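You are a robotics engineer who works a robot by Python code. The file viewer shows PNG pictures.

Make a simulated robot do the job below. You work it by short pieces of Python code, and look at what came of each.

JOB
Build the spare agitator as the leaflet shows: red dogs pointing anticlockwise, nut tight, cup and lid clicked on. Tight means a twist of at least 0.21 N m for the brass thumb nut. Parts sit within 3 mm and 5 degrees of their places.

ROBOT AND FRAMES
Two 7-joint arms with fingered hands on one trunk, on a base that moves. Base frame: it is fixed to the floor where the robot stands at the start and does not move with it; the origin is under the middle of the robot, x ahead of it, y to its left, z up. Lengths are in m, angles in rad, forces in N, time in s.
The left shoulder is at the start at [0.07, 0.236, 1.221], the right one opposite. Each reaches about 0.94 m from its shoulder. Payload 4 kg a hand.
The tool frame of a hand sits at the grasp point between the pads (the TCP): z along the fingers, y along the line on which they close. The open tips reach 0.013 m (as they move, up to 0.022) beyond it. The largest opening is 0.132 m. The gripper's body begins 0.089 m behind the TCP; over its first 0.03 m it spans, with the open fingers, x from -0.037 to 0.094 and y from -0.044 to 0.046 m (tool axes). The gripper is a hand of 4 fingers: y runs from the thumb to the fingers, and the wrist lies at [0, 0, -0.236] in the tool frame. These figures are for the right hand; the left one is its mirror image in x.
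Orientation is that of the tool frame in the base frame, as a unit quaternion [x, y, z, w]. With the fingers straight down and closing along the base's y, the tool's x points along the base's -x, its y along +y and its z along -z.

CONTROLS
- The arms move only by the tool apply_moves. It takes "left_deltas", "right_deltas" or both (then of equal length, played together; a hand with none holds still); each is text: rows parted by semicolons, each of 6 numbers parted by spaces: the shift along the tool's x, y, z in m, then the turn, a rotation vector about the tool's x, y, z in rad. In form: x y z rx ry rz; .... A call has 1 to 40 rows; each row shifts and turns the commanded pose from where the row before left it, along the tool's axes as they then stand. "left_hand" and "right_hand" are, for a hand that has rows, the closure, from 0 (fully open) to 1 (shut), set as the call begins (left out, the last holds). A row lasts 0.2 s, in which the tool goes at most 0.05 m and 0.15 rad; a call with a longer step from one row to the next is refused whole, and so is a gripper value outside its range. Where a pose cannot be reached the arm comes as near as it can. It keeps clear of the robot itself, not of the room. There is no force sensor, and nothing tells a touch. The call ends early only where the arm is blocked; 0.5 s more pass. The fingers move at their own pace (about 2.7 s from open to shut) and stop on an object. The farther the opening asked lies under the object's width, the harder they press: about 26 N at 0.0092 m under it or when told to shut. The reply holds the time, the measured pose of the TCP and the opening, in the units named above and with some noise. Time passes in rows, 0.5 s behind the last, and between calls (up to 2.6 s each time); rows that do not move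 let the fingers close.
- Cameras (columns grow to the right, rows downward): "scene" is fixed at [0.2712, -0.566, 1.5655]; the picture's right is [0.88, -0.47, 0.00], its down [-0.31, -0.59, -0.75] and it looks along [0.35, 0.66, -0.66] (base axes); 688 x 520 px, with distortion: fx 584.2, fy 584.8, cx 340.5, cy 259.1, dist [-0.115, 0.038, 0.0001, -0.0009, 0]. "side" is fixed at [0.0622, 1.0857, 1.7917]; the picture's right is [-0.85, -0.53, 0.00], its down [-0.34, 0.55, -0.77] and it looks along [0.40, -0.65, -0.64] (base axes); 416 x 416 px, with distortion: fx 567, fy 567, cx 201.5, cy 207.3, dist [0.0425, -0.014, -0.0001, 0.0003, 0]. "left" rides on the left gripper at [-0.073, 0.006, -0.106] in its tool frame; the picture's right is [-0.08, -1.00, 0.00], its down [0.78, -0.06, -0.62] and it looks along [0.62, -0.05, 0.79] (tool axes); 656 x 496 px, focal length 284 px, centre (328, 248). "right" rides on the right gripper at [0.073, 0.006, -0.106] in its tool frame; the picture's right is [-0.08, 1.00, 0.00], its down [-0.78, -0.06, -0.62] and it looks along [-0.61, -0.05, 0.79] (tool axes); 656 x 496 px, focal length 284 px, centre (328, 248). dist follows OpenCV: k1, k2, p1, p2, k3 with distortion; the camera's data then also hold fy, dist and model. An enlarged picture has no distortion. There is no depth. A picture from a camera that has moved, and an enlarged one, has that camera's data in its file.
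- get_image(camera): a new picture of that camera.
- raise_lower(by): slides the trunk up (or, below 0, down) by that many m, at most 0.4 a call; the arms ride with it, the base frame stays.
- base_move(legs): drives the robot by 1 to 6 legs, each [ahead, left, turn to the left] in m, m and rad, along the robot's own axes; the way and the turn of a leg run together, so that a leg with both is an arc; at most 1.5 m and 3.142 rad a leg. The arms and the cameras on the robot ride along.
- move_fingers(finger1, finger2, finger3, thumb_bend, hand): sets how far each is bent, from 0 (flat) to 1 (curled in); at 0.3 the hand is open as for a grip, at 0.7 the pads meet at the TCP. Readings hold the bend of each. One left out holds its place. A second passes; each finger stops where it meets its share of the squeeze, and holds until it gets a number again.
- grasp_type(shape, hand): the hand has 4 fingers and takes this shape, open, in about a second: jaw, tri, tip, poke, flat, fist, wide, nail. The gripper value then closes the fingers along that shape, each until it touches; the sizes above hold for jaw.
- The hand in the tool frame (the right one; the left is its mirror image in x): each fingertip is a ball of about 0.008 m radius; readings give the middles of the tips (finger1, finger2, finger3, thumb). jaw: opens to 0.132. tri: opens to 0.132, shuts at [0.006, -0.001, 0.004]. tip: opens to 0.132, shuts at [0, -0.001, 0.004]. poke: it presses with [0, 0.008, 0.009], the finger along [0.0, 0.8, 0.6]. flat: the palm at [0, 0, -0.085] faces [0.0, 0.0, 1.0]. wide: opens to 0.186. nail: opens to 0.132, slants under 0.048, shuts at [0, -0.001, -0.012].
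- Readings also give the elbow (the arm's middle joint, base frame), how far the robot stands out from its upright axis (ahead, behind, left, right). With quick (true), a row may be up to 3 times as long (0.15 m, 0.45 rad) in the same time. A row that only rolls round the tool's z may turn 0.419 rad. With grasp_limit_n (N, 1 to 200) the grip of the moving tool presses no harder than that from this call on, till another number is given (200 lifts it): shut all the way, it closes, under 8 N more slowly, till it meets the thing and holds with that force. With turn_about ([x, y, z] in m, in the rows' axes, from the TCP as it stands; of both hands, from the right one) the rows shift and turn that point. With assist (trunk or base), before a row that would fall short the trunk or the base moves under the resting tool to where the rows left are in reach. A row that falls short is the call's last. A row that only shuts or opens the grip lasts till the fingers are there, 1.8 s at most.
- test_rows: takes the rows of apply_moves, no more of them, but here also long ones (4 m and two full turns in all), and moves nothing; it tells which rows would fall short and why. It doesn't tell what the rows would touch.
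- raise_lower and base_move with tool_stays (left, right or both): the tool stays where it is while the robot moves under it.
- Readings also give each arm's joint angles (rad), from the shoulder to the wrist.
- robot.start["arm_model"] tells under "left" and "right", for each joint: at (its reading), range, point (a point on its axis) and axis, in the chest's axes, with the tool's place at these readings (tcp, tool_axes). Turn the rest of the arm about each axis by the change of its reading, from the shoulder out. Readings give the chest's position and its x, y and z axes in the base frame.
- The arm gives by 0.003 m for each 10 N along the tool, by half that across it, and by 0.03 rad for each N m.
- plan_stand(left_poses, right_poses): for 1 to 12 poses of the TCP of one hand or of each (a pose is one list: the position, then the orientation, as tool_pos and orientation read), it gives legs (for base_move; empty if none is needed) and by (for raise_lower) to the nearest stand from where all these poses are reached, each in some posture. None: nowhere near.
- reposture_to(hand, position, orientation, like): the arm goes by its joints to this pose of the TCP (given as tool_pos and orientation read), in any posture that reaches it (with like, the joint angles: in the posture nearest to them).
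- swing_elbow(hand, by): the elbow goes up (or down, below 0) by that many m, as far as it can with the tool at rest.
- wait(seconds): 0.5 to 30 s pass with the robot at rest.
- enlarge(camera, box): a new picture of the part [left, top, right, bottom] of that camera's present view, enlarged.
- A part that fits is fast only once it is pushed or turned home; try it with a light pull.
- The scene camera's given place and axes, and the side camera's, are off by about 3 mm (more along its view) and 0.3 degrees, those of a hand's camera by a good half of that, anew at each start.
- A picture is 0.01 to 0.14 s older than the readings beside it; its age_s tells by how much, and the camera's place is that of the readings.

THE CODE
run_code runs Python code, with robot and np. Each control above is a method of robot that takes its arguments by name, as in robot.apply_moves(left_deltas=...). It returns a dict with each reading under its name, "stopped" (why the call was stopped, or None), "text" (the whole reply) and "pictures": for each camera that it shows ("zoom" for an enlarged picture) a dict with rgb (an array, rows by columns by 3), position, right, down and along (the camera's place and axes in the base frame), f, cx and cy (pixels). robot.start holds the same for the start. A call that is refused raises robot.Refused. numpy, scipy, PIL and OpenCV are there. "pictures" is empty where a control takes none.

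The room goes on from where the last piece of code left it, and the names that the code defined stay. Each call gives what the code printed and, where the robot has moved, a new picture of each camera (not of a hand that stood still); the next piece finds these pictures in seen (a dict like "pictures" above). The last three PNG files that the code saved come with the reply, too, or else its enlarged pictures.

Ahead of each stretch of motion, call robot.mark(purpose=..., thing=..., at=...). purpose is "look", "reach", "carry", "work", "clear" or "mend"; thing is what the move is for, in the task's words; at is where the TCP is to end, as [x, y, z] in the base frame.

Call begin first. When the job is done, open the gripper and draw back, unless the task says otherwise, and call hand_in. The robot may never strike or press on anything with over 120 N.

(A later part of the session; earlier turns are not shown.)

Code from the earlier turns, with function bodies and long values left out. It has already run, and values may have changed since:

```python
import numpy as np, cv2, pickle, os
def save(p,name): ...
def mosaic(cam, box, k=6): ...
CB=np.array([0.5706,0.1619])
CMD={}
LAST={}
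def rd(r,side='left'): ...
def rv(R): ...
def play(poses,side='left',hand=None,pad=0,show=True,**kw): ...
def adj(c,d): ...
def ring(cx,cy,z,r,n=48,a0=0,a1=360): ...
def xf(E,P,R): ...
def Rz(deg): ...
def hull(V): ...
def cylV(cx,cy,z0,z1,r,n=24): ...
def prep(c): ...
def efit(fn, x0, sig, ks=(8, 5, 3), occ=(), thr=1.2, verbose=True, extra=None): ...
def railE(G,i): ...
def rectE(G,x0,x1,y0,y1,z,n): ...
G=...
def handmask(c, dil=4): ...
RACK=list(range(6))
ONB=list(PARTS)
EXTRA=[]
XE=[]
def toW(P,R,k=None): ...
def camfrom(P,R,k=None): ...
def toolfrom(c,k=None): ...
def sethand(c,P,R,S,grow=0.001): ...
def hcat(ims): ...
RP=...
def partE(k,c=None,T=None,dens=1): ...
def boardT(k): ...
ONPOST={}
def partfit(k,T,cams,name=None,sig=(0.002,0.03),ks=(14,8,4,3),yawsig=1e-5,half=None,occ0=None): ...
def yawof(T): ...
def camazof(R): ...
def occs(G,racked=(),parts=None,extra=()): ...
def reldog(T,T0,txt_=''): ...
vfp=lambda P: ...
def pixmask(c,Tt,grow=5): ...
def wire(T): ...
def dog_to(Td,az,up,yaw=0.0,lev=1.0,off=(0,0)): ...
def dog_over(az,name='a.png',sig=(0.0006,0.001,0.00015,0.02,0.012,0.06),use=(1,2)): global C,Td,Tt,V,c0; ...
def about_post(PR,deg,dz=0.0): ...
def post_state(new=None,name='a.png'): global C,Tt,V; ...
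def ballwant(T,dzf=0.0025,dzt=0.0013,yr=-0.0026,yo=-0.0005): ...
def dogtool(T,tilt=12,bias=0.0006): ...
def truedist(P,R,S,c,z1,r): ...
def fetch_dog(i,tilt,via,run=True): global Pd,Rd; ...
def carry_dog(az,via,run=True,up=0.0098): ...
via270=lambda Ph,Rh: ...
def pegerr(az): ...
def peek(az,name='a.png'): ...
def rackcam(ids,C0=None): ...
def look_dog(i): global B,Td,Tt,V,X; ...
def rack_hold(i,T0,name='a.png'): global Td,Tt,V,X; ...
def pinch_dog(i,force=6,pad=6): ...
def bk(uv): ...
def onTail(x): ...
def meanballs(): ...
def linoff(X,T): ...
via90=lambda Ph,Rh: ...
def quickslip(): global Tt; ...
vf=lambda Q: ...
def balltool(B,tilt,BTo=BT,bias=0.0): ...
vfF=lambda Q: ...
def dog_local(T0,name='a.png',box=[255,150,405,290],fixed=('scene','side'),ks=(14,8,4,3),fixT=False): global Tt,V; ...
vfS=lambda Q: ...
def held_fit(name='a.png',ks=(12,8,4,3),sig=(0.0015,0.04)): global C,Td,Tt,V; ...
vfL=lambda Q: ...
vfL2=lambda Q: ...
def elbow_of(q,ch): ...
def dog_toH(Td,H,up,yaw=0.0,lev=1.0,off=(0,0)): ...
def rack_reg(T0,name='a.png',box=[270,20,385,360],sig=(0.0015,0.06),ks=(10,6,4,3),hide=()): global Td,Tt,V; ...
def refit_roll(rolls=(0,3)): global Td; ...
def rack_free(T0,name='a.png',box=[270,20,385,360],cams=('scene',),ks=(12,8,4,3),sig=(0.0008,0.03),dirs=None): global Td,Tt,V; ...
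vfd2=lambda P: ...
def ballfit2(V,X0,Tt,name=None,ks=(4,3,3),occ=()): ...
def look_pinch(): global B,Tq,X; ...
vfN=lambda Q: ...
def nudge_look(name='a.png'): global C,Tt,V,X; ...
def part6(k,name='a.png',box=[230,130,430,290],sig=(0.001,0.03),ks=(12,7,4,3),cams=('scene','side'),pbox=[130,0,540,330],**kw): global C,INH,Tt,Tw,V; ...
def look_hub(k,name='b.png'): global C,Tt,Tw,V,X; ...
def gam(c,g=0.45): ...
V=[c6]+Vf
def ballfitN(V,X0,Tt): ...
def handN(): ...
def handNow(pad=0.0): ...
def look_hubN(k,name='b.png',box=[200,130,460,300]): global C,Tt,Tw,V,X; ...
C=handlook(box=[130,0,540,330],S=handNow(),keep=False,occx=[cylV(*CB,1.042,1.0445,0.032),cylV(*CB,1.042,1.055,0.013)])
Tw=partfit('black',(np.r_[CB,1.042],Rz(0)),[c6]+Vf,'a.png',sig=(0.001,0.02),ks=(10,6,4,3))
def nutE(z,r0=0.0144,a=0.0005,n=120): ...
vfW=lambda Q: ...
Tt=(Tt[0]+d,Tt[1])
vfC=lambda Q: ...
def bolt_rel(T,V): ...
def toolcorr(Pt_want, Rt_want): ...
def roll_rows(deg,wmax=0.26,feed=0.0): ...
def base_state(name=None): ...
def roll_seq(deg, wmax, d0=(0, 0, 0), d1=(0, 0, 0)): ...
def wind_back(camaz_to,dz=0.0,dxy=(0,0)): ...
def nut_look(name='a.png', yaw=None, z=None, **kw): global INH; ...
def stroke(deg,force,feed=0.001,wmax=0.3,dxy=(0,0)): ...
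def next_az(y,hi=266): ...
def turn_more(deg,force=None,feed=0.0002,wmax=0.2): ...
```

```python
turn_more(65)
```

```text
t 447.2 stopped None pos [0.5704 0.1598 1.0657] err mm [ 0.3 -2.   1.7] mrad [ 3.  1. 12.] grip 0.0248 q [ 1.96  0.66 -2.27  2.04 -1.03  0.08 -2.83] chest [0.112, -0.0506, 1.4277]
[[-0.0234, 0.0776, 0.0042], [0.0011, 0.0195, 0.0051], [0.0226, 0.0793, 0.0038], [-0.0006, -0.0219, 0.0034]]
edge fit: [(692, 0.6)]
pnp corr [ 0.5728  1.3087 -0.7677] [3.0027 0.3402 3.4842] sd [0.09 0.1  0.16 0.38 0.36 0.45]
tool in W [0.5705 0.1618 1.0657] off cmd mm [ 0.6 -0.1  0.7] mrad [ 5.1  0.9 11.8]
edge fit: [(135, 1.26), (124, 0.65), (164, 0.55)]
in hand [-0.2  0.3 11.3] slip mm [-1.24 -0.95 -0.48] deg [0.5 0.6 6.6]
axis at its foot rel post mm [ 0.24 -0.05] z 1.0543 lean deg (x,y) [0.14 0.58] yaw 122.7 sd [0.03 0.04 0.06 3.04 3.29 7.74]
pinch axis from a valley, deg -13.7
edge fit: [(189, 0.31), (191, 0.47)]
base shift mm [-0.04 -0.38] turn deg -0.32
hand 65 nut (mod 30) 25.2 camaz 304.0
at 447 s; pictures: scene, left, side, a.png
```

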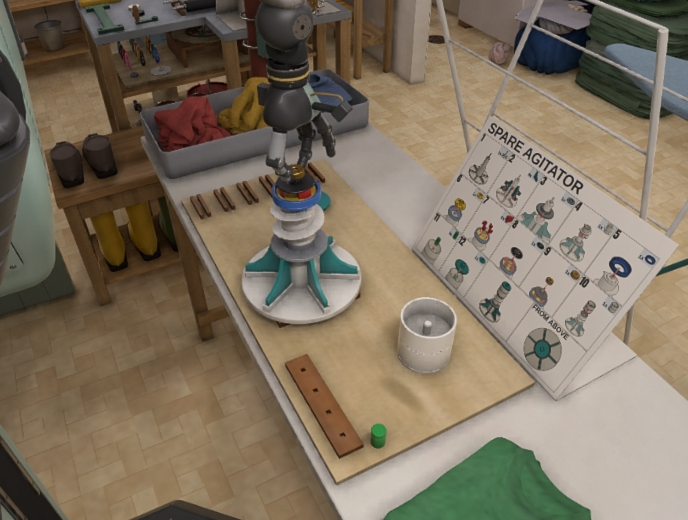

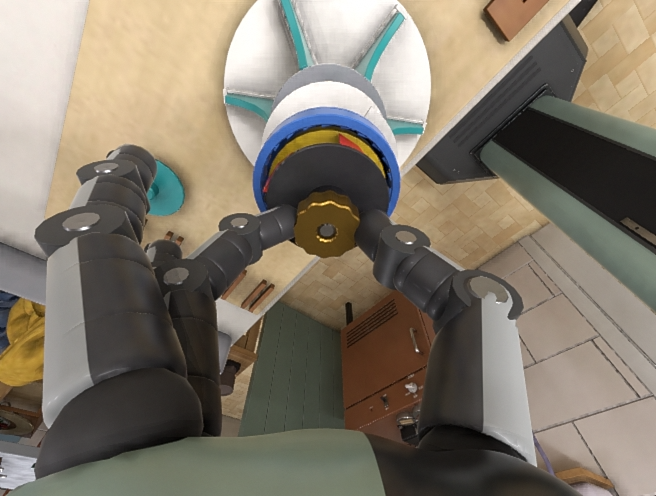

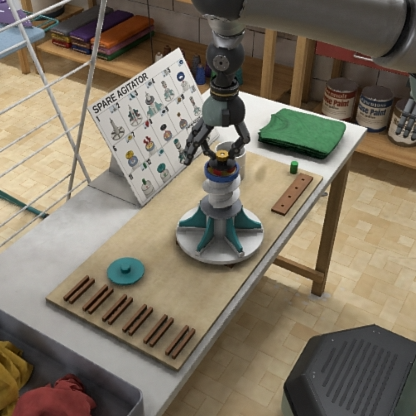

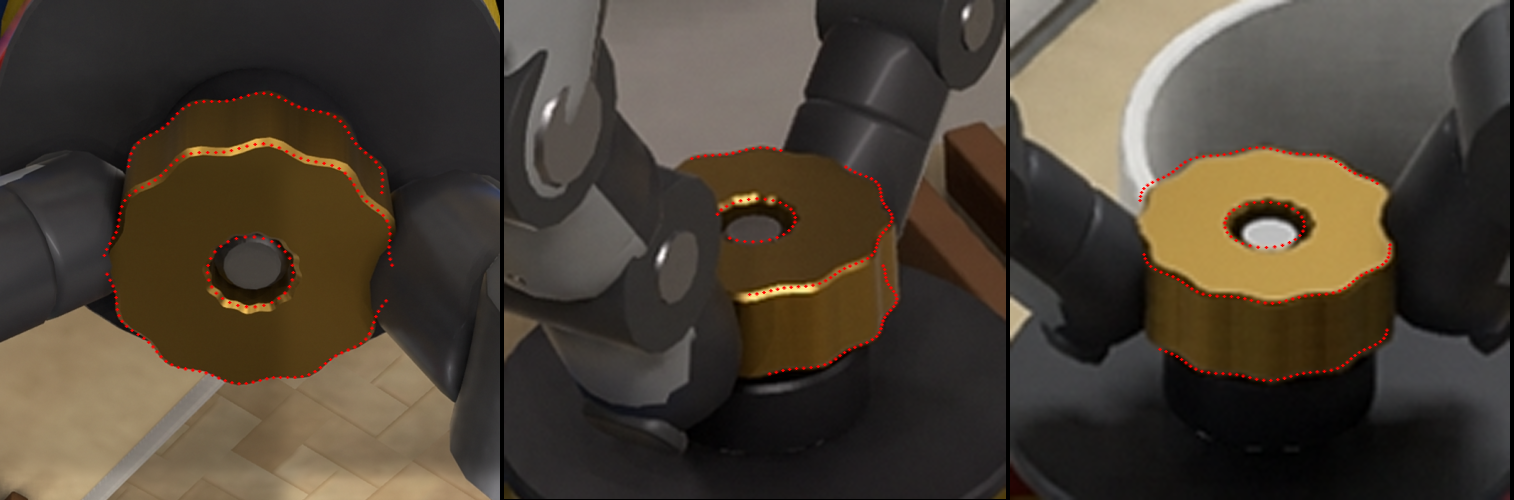

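```python
y0=yawof(Tw); wind_back(next_az(y0,hi=115),dz=0.0); nut_look(yaw=y0); y0=yawof(Tw); print('free',y0)
robot.mark(purpose='work',thing='brass thumb nut',at=CMD['left'][0].tolist())
play([CMD['left']],hand=1.0,pad=3,grasp_limit_n=24); print(LAST['left_fingertips']); nut_look(yaw=y0); y0=yawof(Tw); Tgrip=Tt; cmdg=CMD['left']
play(roll_rows(20,0.08)); print(LAST['left_fingertips']); nut_look(yaw=y0-12); base_state(); print('nut turned (mod 30)',round((y0-yawof(Tw))%30,1))
```

```text
t 450.7 stopped None pos [0.5707 0.16   1.0647] err mm [ 0.6 -1.8  0.7] mrad [4. 6. 7.] grip 0.0393 q [ 1.78  0.75 -2.02  2.01 -1.23  0.02 -0.02] chest [0.112, -0.0507, 1.428]
[[-0.023, 0.0999, -0.0101], [0.0001, 0.0268, 0.0055], [0.0235, 0.1009, -0.0112], [0.0003, -0.0279, 0.0035]]
edge fit: [(810, 0.48)]
pnp corr [ 0.34    1.1531 -0.4016] [1.2714 1.3723 4.8532] sd [0.12 0.09 0.14 0.35 0.41 0.31]
tool in W [0.5709 0.1619 1.0649] off cmd mm [ 1. -0.  0.] mrad [3.9 5.3 9.8]
edge fit: [(194, 1.24), (204, 0.63), (224, 0.72)]
in hand [ 0.1  0.1 10.4] slip mm [ 1.34  0.77 -0.69] deg [0.5 0.9 0.2]
axis at its foot rel post mm [ 0.19 -0.08] z 1.0545 lean deg (x,y) [-0.    0.95] yaw 123.3 sd [0.03 0.03 0.05 2.53 2.92 6.63]
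pinch axis from a valley, deg -0.0
free 123.2661075980586
t 452.8 stopped None pos [0.5706 0.1603 1.0645] err mm [ 0.5 -1.5  0.5] mrad [5. 4. 1.] grip 0.0269 q [ 1.78  0.75 -2.02  2.01 -1.23  0.02 -0.02] chest [0.112, -0.0505, 1.428]
[[-0.0228, 0.0822, 0.0022], [0.0002, 0.0186, 0.0041], [0.0233, 0.082, 0.0023], [0.0002, -0.0222, 0.0032]]
edge fit: [(797, 0.48)]
pnp corr [ 0.5696  1.2536 -0.4732] [0.1036 2.6753 3.7318] sd [0.11 0.09 0.14 0.36 0.4  0.31]
tool in W [0.5709 0.1621 1.0647] off cmd mm [ 1.   0.2 -0.2] mrad [3.8 5.8 4.7]
edge fit: [(173, 1.17), (152, 0.64), (163, 0.59)]
in hand [ 0.3  0.1 10.3] slip mm [ 1.28  0.74 -0.45] deg [ 0.5  0.8 -0.7]
axis at its foot rel post mm [ 0.2  -0.08] z 1.0544 lean deg (x,y) [0.17 0.96] yaw 122.8 sd [0.03 0.04 0.05 2.55 3.18 6.87]
pinch axis from a valley, deg 0.1
t 454.3 stopped None pos [0.5705 0.1602 1.0646] err mm [ 0.4 -1.6  0.6] mrad [ 3.  5. 14.] grip 0.0256 q [ 1.79  0.74 -2.03  2.02 -1.22  0.02 -0.36] chest [0.1122, -0.0504, 1.428]
[[-0.0227, 0.0768, 0.0039], [0.0003, 0.0178, 0.004], [0.0227, 0.0767, 0.0048], [0.0002, -0.0199, 0.0027]]
edge fit: [(742, 0.6)]
pnp corr [ 0.1951  1.1636 -0.2839] [0.7167 1.395  5.4687] sd [0.1  0.09 0.15 0.37 0.37 0.35]
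tool in W [0.5707 0.1619 1.065 ] off cmd mm [ 0.8 -0.   0.1] mrad [ 2.8  4.6 15.3]
edge fit: [(119, 1.02), (149, 0.61), (148, 0.44)]
in hand [ 0.1 -0.2 10.7] slip mm [ 1.37  0.16 -0.29] deg [-0.   0.2  8.1]
axis at its foot rel post mm [ 0.23 -0.1 ] z 1.0544 lean deg (x,y) [-0.03  0.11] yaw 119.3 sd [0.03 0.04 0.05 2.94 3.29 8.22]
pinch axis from a valley, deg 14.3
edge fit: [(190, 0.31), (192, 0.48)]
base shift mm [-0.04 -0.38] turn deg -0.32
nut turned (mod 30) 3.6
at 454 s; pictures: scene, left, side, a.png
```

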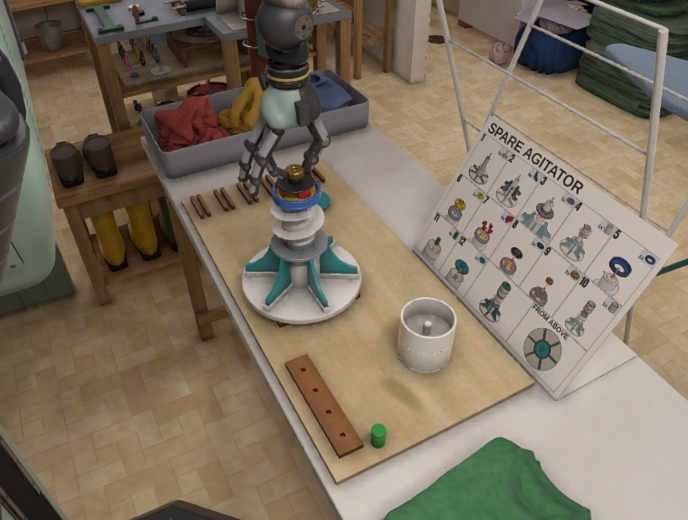

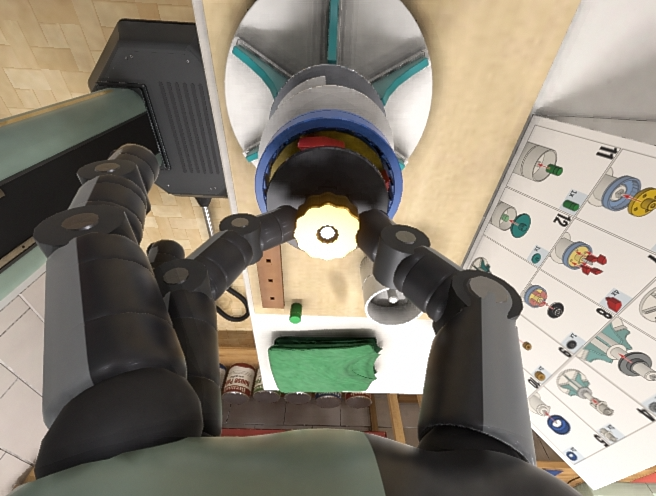

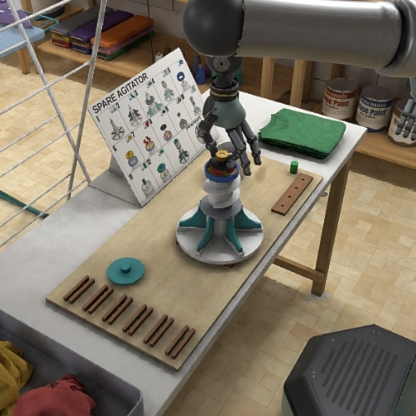

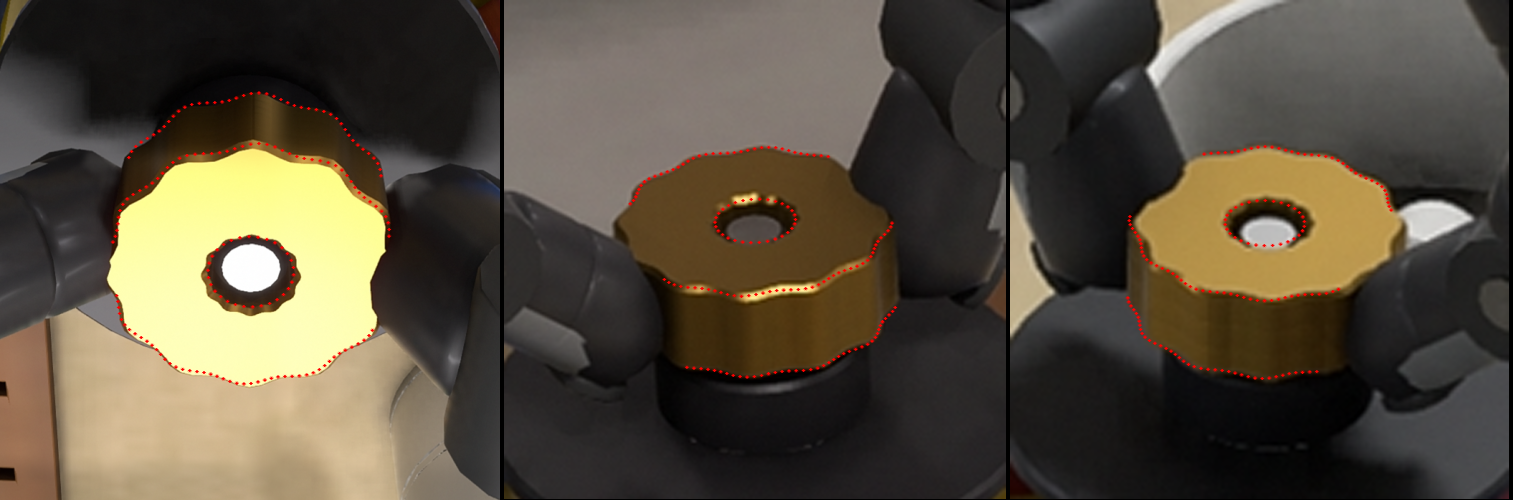

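```python
y0=yawof(Tw); play([CMD['left']]*3,hand=1.0,grasp_limit_n=200); print(LAST['left_fingertips'],LAST['left_bend'])
play(roll_rows(20,0.08)); print(LAST['left_fingertips'],LAST['left_bend']); nut_look(yaw=y0-2); base_state(); print('nut turned (mod 30)',round((y0-yawof(Tw)+5)%30-5,1))
refA=mosaic('left',[400,0,656,230],k=3); refA2=mosaic('left',[0,0,256,150],k=3); CA=C
```

```text
t 455.0 stopped None pos [0.5705 0.1602 1.0646] err mm [ 0.4 -1.6  0.6] mrad [ 2.  3. 14.] grip 0.0255 q [ 1.79  0.74 -2.03  2.02 -1.22  0.02 -0.36] chest [0.1118, -0.051, 1.4285]
[[-0.0227, 0.0768, 0.0039], [0.0003, 0.0178, 0.004], [0.0227, 0.0767, 0.0048], [0.0002, -0.0199, 0.0027]] [0.27, 0.64, 0.27, 0.62]
t 456.5 stopped None pos [0.5705 0.1605 1.0647] err mm [ 0.4 -1.3  0.7] mrad [ 8.  6. 12.] grip 0.0255 q [ 1.83  0.73 -2.07  2.02 -1.19  0.03 -0.7 ] chest [0.1119, -0.0506, 1.4273]
[[-0.0227, 0.0768, 0.0039], [0.0003, 0.0178, 0.004], [0.0227, 0.0767, 0.0048], [0.0002, -0.0199, 0.0027]] [0.27, 0.64, 0.27, 0.62]
edge fit: [(666, 1.01)]
pnp corr [-0.4515  0.7295 -1.0145] [0.7711 0.7643 9.3156] sd [0.11 0.1  0.19 0.43 0.47 0.4 ]
tool in W [0.5704 0.1615 1.0644] off cmd mm [ 0.5 -0.4 -0.5] mrad [ 6.3  4.6 17.4]
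edge fit: [(163, 1.0), (149, 0.55), (127, 0.56)]
in hand [-0.5 -0.  10. ] slip mm [ 0.51 -0.04 -1.05] deg [ 0.8  0.4 -6.5]
axis at its foot rel post mm [-0.05  0.13] z 1.0544 lean deg (x,y) [0.59 0.62] yaw 111.3 sd [0.03 0.04 0.05 2.53 3.06 7.1 ]
pinch axis from a valley, deg 2.4
edge fit: [(176, 0.38), (180, 0.45)]
base shift mm [-0.02  0.  ] turn deg -1.3
nut turned (mod 30) 7.9
at 456 s; pictures: scene, left, side, a.png
```

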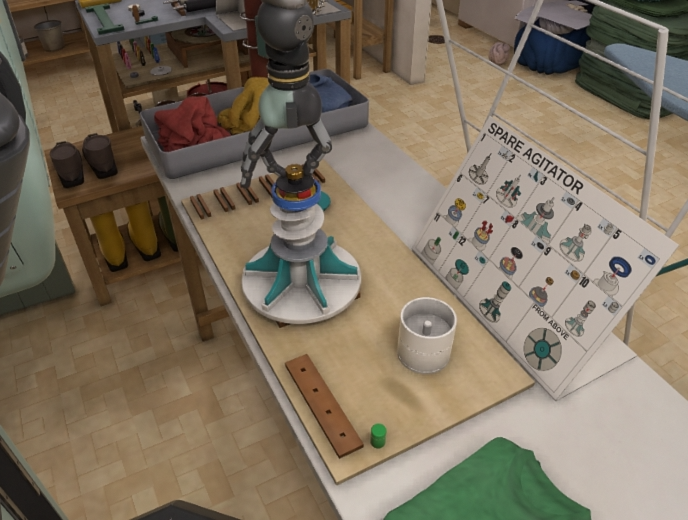

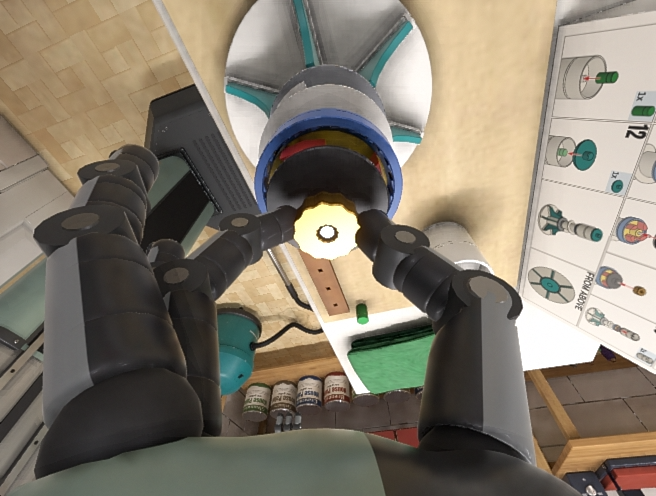

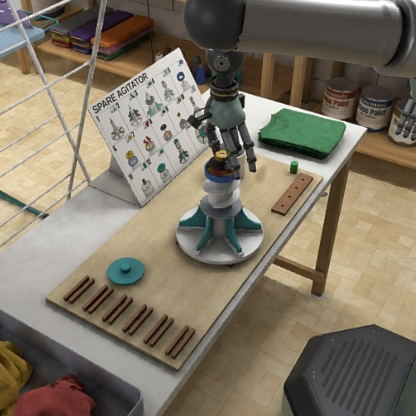

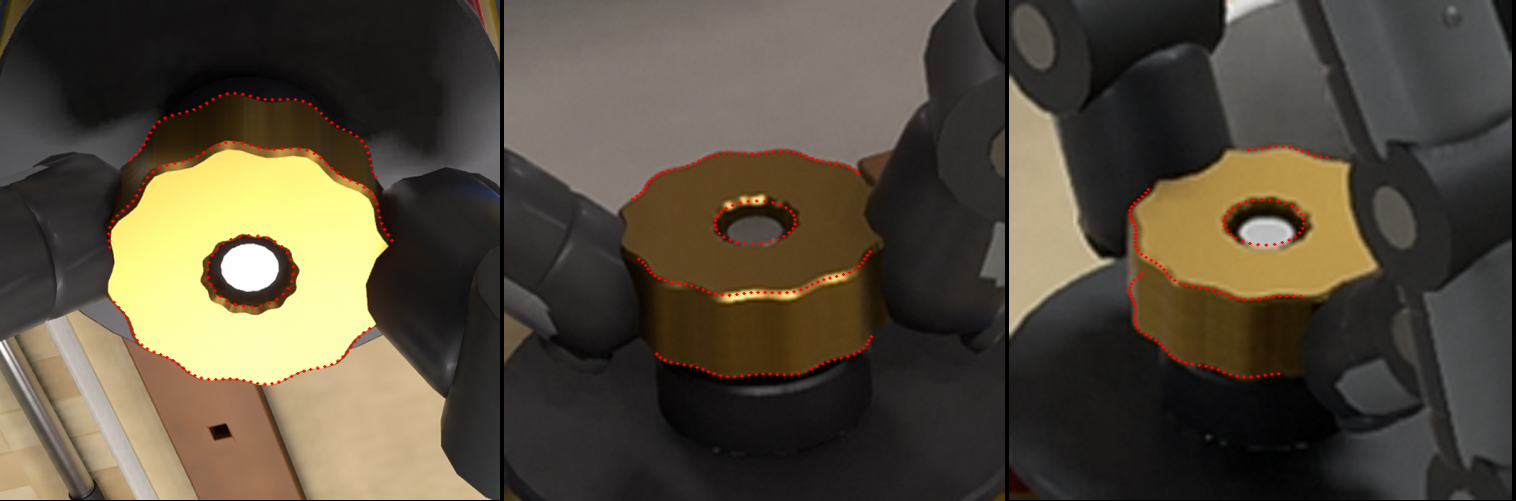

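```python
def tool_yaw_static():
    L=mosaic('left',[0,0,656,400],k=3); handmask(L); T=toW(*CMD['left']); c0=camfrom(*T); sethand(L,*T,handNow(),0.003); prep(L); c=dict(L,**c0)
    E=[rectE(G,G['bx0'],G['bx1'],G['by0'],G['by1'],G['bz'],(60,120)),rectE(G,G['kx0'],G['kx1'],G['ky0'],G['ky1'],G['kz'],(15,50))]+[railE(G,i) for i in range(6)]+[partE(k,c,boardT(k)) for k in ONB]+[ring(*CB,1.0445,0.0309,90),ring(*CB,G['dz'],G['dr'],90)]
    E=np.vstack(E); oc=occs(G,RACK,ONB,EXTRA)+[hull(cylV(*CB,1.05,1.069,0.016))]
    x=efit(lambda x:[(adj(c,x),E)],np.zeros(6),[0.002]*3+[0.02]*3,(16,8,4,3),oc); P,R=toolfrom(adj(c,x)); print('off cmd mm',((P-T[0])*1000).round(1),'mrad',(rv(R@T[1].T)*1000).round(1),'sd',(efit.sd*1000).round(2)); return rv(R@T[1].T)[2]
tool_yaw_static()
y0=yawof(Tw); play(roll_rows(25,0.08)); print(LAST['left_fingertips'],LAST['left_bend']); nut_look(yaw=y0-4); base_state(); print('nut turned (mod 30)',round((y0-yawof(Tw)+5)%30-5,1)); tool_yaw_static()
```

```text
edge fit: [(407, 0.22)]
off cmd mm [ 0.2 -0.2 -0.4] mrad [ 6.6  1.4 15. ] sd [0.2  0.33 0.21 0.72 0.52 0.38]
t 458.3 stopped None pos [0.5708 0.1605 1.0649] err mm [ 0.7 -1.3  0.9] mrad [ 7.  9. 23.] grip 0.0252 q [ 1.84  0.72 -2.09  2.02 -1.18  0.04 -1.12] chest [0.112, -0.0506, 1.4273]
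[[-0.0227, 0.0768, 0.0039], [0.0, 0.019, 0.0034], [0.0227, 0.0767, 0.0048], [0.0002, -0.0199, 0.0027]] [0.27, 0.64, 0.27, 0.62]
edge fit: [(602, 0.86)]
pnp corr [ 0.8625  1.2607 -0.3441] [ 0.2392  7.7319 11.8539] sd [0.11 0.1  0.19 0.44 0.47 0.37]
tool in W [0.5712 0.1616 1.0656] off cmd mm [ 1.3 -0.3  0.7] mrad [ 5.4 13.8 27.9]
edge fit: [(95, 1.21), (145, 0.82), (0, None)]
in hand [ 0.   0.3 11.2] slip mm [ 0.83 -0.25 -0.04] deg [-0.  -0.3 -7.4]
axis at its foot rel post mm [ 0.17 -0.05] z 1.0544 lean deg (x,y) [ 0.47 -0.28] yaw 100.6 sd [ 0.04  0.05  0.06  3.3   3.32 10.94]
pinch axis from a valley, deg -11.3
edge fit: [(175, 0.38), (179, 0.44)]
base shift mm [-0.01 -0.  ] turn deg -1.3
nut turned (mod 30) 10.7
edge fit: [(213, 1.07)]
off cmd mm [ 1.2  1.  -2. ] mrad [ 3.9 -1.3  4.1] sd [0.35 0.47 0.32 1.18 0.97 0.72]
at 458 s; pictures: scene, left, side, a.png
```

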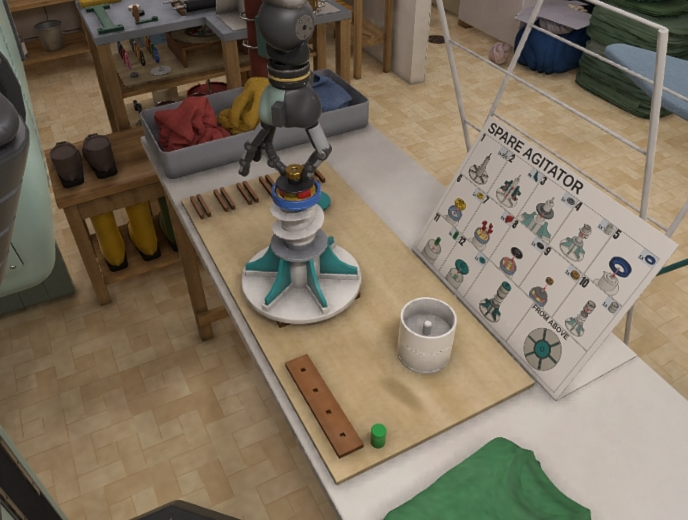

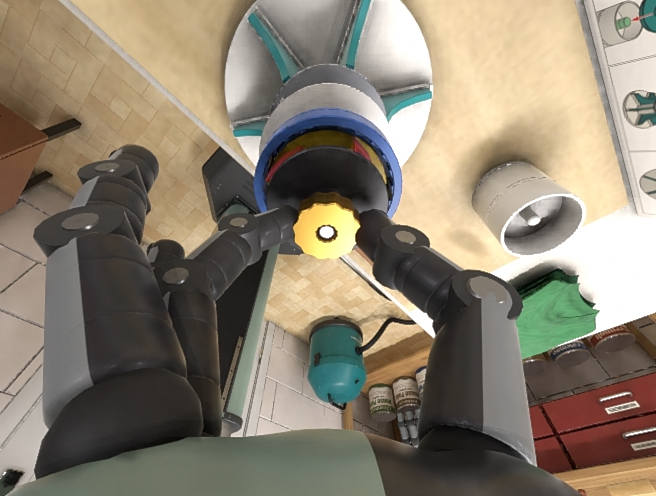

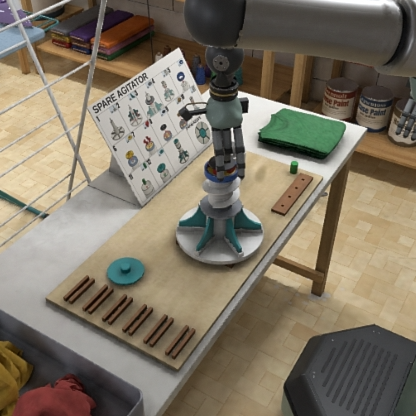

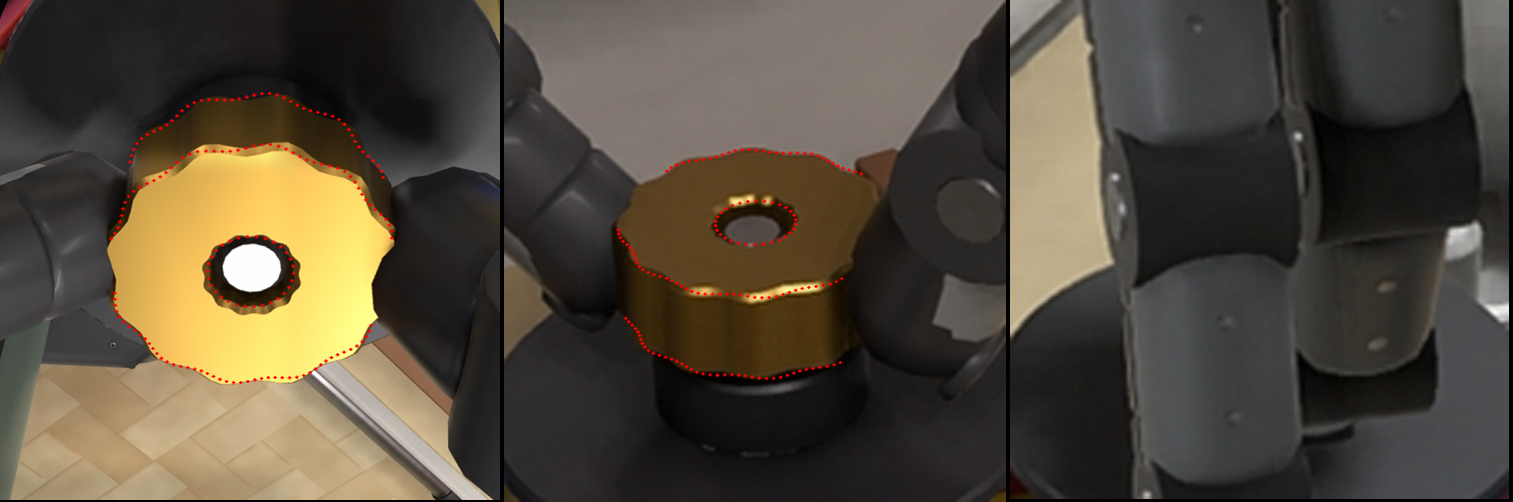

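```python
print(len(XE),[len(e) for e in XE],G['ga'],[np.round(e[:,:3].mean(0),3) for e in XE])
def nut_yaw():
    best_=None; oc=occs(G,RACK,ONB,EXTRA)
    for ph in range(0,30,5):
        T=partfit('nut',(np.r_[CB+[0.0001,0],1.0544],Rz(ph)),V,None,sig=(0.0005,0.003),ks=(8,5,4,3),yawsig=0.1); sc=np.exp(-0.5*(np.concatenate(efit.res)/0.8)**2).sum()
        if best_ is None or sc>best_[0]: best_=(sc,T)
    T=partfit('nut',best_[1],V,'a.png',sig=(0.0005,0.003),ks=(5,4,3,3),yawsig=0.1,half=0.028); print('nut yaw mod 30',yawof(T)%30,'z',T[0][2]); return T
Tw=nut_yaw()
def tool_yaw_static():
    L=mosaic('left',[0,0,656,400],k=3); handmask(L); T=toW(*CMD['left']); Tm=toW(*rd(LAST)); c0=camfrom(*Tm); sethand(L,*Tm,handNow(),0.003); prep(L); c=dict(L,**c0)
    E=[rectE(G,G['bx0'],G['bx1'],G['by0'],G['by1'],G['bz'],(60,120)),rectE(G,G['kx0'],G['kx1'],G['ky0'],G['ky1'],G['kz'],(15,50))]+[railE(G,i) for i in range(6)]+[partE(k,c,boardT(k)) for k in ONB]+[ring(*CB,1.0445,0.0309,90),ring(*CB,G['dz'],G['dr'],90)]
    E=np.vstack(E); oc=occs(G,RACK,ONB,EXTRA)+[hull(cylV(*CB,1.05,1.069,0.016))]
    x=efit(lambda x:[(adj(c,x),E)],np.zeros(6),[0.002]*3+[0.01]*3,(16,8,4,3),oc); P,R=toolfrom(adj(c,x)); print('off cmd mm',((P-T[0])*1000).round(1),'mrad',(rv(R@T[1].T)*1000).round(1),'sd',(efit.sd*1000).round(2)); return rv(R@T[1].T)[2]
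yl=tool_yaw_static()
```

```text
6 [121, 121, 121, 121, 121, 121] -0.15199596332699938 [array([0.625, 0.193, 0.882]), array([0.571, 0.225, 0.882]), array([0.625, 0.13 , 0.882]), array([0.516, 0.194, 0.882]), array([0.516, 0.131, 0.882]), array([0.57 , 0.099, 0.882])]
edge fit: [(128, 1.42), (145, 0.54), (0, None)]
edge fit: [(142, 1.26), (146, 0.6), (0, None)]
edge fit: [(137, 1.33), (145, 0.6), (0, None)]
edge fit: [(126, 1.25), (145, 0.67), (0, None)]
edge fit: [(68, 1.36), (144, 0.99), (0, None)]
edge fit: [(110, 1.17), (146, 0.74), (0, None)]
edge fit: [(152, 1.18), (145, 0.61), (0, None)]
nut yaw mod 30 6.083818833752982 z 1.0545447069028513
edge fit: [(360, 0.27)]
off cmd mm [ 1.  -0.4 -0.1] mrad [ 6.1  7.2 24.2] sd [0.29 0.34 0.2  0.85 0.73 0.43]
at 458 s; pictures: a.png
```

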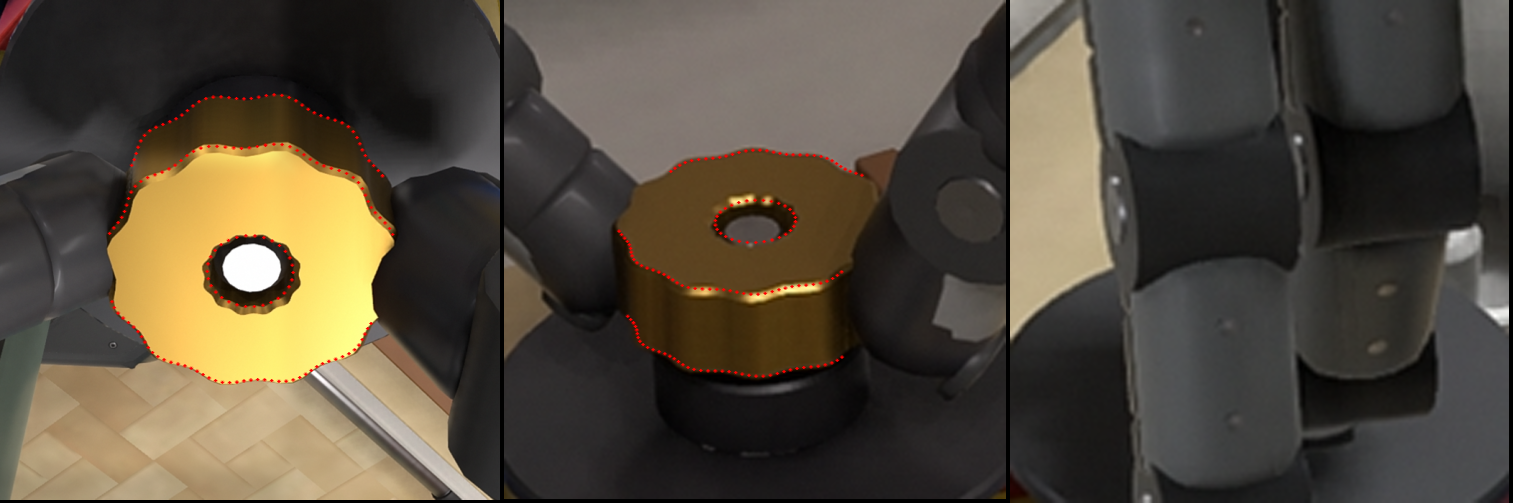

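```python
robot.mark(purpose='clear',thing='brass thumb nut',at=(CMD['left'][0]+[0,0,0.05]).tolist())
play([CMD['left']]*2,hand=0.68,grasp_limit_n=200); print(LAST['left_fingertips'])
yf=tool_yaw_static(); print('twist from spring-back, N m',(yl-yf)/0.03)
xb=base_state(); db=np.degrees(xb[2]); G['ga']+=db
for i in range(6): XE[i]=xf(XE[i]-[CB[0],CB[1],0,0,0,0],np.r_[CB,0],Rz(db))
nut_look(yaw=96.1); Tw=nut_yaw()
```

```text
t 460.0 stopped None pos [0.5714 0.1613 1.066 ] err mm [ 1.3 -0.5  2. ] mrad [4. 1. 6.] grip 0.0446 q [ 1.84  0.73 -2.09  2.03 -1.18  0.04 -1.14] chest [0.1121, -0.0508, 1.4273]
[[-0.0231, 0.1021, -0.0118], [-0.0002, 0.0307, 0.0055], [0.0235, 0.1026, -0.0113], [0.0002, -0.0302, 0.003]]
edge fit: [(408, 0.27)]
off cmd mm [ 1.1 -0.3  0.7] mrad [2.3 0.6 6.7] sd [0.32 0.31 0.2  0.81 0.75 0.44]
twist from spring-back, N m 0.5807442333770029
edge fit: [(175, 0.33), (179, 0.45)]
base shift mm [-0.02  0.04] turn deg -1.34
edge fit: [(704, 0.48)]
pnp corr [ 0.0734 -0.2768 -0.5199] [ 1.1885 -0.0994  1.7187] sd [0.1  0.09 0.16 0.38 0.4  0.34]
tool in W [0.5711 0.1613 1.0659] off cmd mm [ 1.2 -0.6  1. ] mrad [3.9 0.5 5.8]
edge fit: [(194, 1.08), (215, 0.82), (0, None)]
in hand [-0.1  0.5 11.4] slip mm [-0.11  0.   -0.58] deg [0.9 0.4 0. ]
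axis at its foot rel post mm [ 0.25 -0.14] z 1.0545 lean deg (x,y) [0.85 0.39] yaw 96.2 sd [0.03 0.03 0.05 2.75 2.88 6.6 ]
pinch axis from a valley, deg -8.2
edge fit: [(181, 1.09), (217, 0.73), (0, None)]
edge fit: [(181, 1.13), (217, 0.73), (0, None)]
edge fit: [(182, 1.14), (218, 0.72), (0, None)]
edge fit: [(175, 1.27), (216, 0.7), (0, None)]
edge fit: [(86, 1.27), (210, 0.93), (0, None)]
edge fit: [(140, 1.26), (216, 0.68), (0, None)]
edge fit: [(182, 1.05), (214, 0.73), (0, None)]
nut yaw mod 30 6.464646732926847 z 1.054599371802053
at 460 s; pictures: scene, left, side, a.png
```

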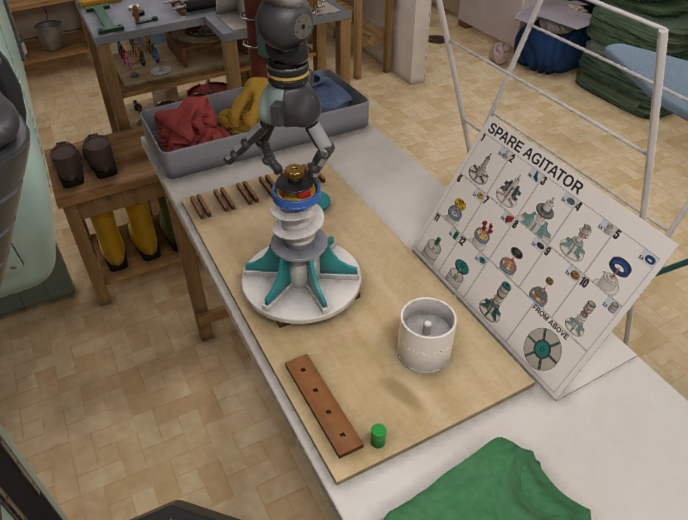

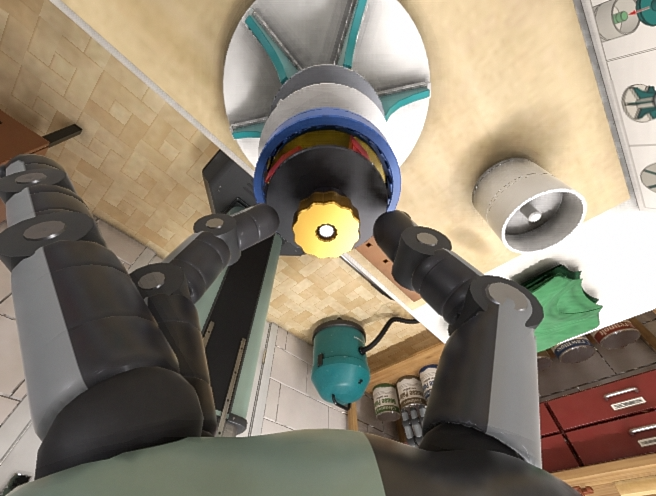

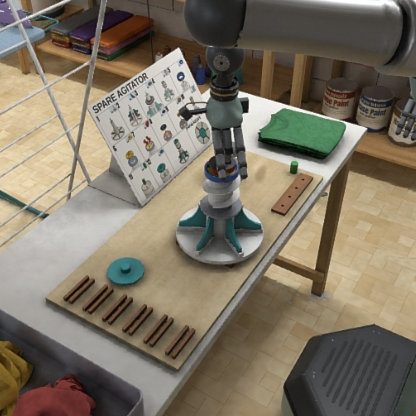

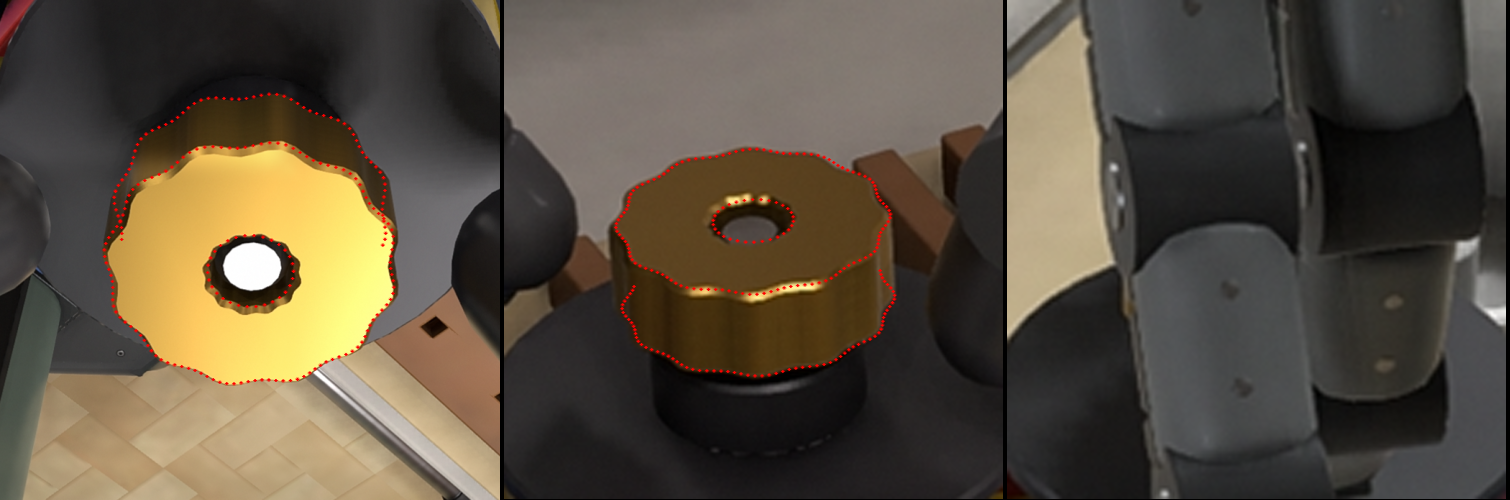

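```python
import inspect
ONPOST['nut']=(np.r_[CB,1.0545],np.eye(3)); print(RP['nut'])
import cv2
from PIL import Image
a=robot.get_image(camera='scene')['pictures']['scene']['rgb']; b=robot.get_image(camera='side')['pictures']['side']['rgb']
save(hcat([cv2.resize(a,None,fx=1.5,fy=1.5),cv2.resize(b,None,fx=1.5,fy=1.5)]),'a.png') if False else None
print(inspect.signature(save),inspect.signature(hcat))
Image.fromarray(cv2.resize(a,None,fx=2,fy=2,interpolation=cv2.INTER_CUBIC)).save('a.png')
Image.fromarray(cv2.resize(b,None,fx=2,fy=2,interpolation=cv2.INTER_CUBIC)).save('b.png')
print(LAST.keys())
```

```text
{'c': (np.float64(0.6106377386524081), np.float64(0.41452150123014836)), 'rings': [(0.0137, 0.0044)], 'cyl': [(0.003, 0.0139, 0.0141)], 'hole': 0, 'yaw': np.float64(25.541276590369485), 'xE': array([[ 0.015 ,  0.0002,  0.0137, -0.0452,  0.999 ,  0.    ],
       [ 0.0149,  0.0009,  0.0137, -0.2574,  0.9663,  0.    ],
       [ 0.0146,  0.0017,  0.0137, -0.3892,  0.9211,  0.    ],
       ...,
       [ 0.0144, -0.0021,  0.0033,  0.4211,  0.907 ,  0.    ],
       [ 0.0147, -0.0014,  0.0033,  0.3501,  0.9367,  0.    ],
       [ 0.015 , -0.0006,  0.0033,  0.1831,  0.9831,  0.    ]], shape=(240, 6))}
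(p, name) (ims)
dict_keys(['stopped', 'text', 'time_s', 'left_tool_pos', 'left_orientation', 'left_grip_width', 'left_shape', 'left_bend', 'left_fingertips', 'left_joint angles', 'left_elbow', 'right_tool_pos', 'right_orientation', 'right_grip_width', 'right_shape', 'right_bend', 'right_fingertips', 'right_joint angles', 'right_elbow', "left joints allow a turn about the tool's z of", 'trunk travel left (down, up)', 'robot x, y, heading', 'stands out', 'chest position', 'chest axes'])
at 460 s; pictures: a.png, b.png
```

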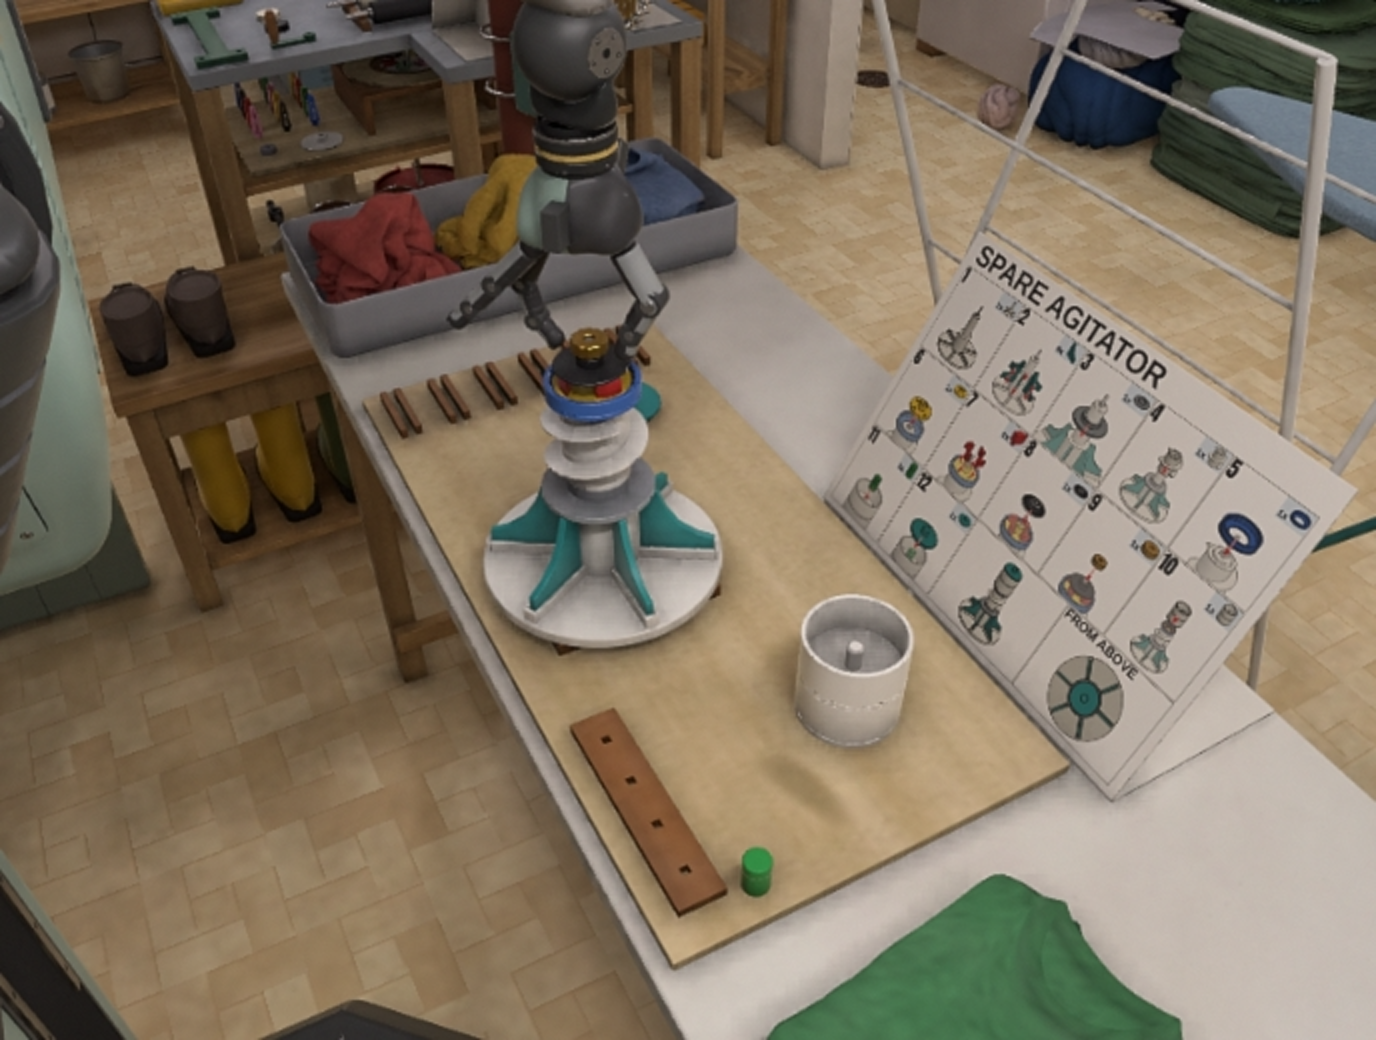

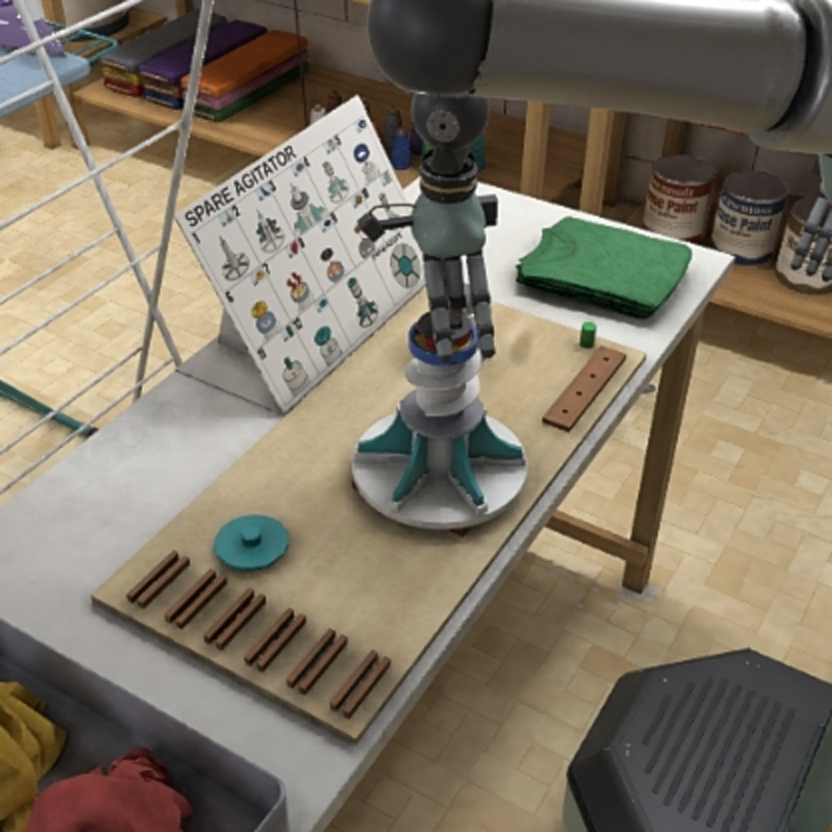

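```python
def enl(cam,box):
    r=robot.enlarge(camera=cam,box=box); return r['pictures']['zoom']['rgb']
ims=[enl('scene',[555,280,635,350]),enl('scene',[410,220,520,330]),enl('scene',[380,285,480,385])]
for i in ims: print(i.shape)
ims=[cv2.resize(i,(int(i.shape[1]*600/i.shape[0]),600)) for i in ims]
Image.fromarray(np.hstack(ims)).save('a.png')
ims=[enl('side',[130,150,190,205]),enl('side',[160,125,215,180])]
ims=[cv2.resize(i,(int(i.shape[1]*700/i.shape[0]),700)) for i in ims]
Image.fromarray(np.hstack(ims)).save('b.png')
```

```text
(516, 688, 3)
(516, 688, 3)
(516, 688, 3)
at 460 s; pictures: b.png
```

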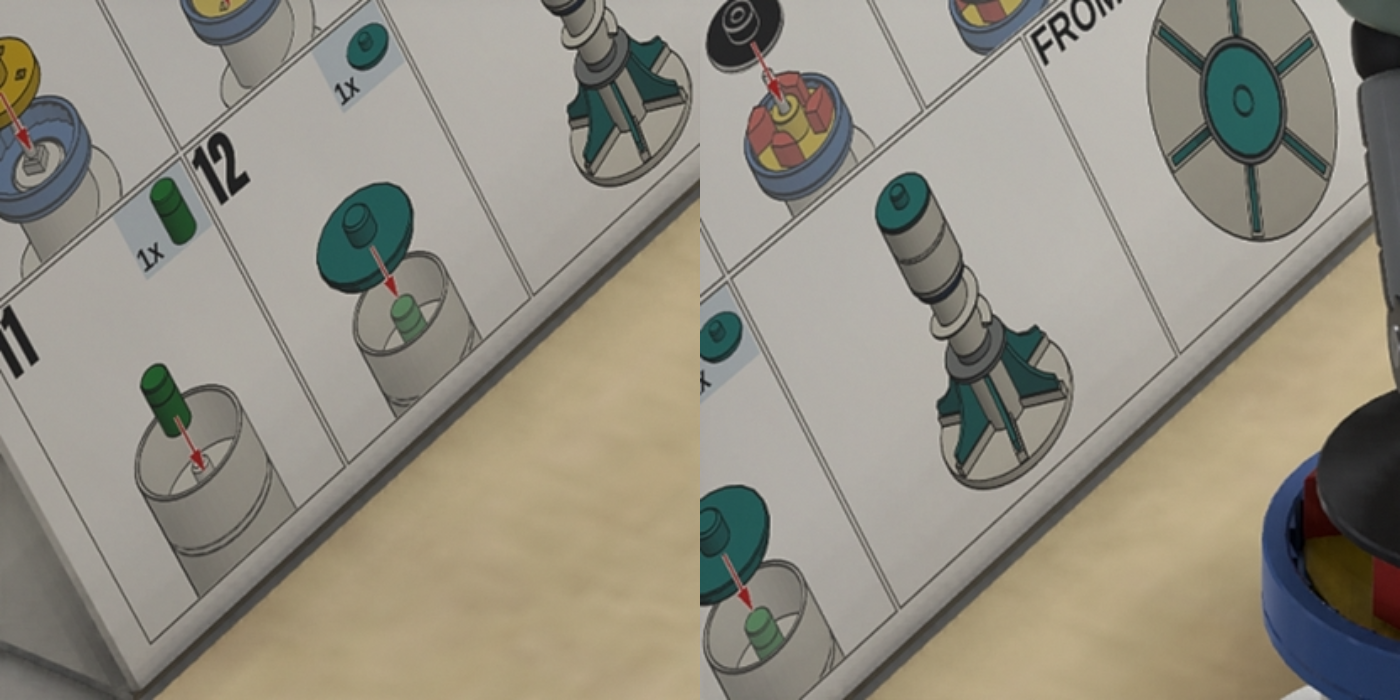

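```python
ims=[enl('side',[174,135,194,155]),enl('side',[168,133,202,167])]
ims=[cv2.resize(i,(int(i.shape[1]*800/i.shape[0]),800)) for i in ims]
Image.fromarray(np.hstack(ims)).save('b.png')
ims=[enl('scene',[560,292,620,337]),enl('scene',[470,278,530,323])]
ims=[cv2.resize(i,(int(i.shape[1]*700/i.shape[0]),700)) for i in ims]
Image.fromarray(np.hstack(ims)).save('a.png')
ims=[enl('scene',[380,290,490,375])]
ims=[cv2.resize(i,(int(i.shape[1]*900/i.shape[0]),900)) for i in ims]
Image.fromarray(np.hstack(ims)).save('c.png')
```

```text
at 460 s; pictures: b.png, a.png, c.png
```

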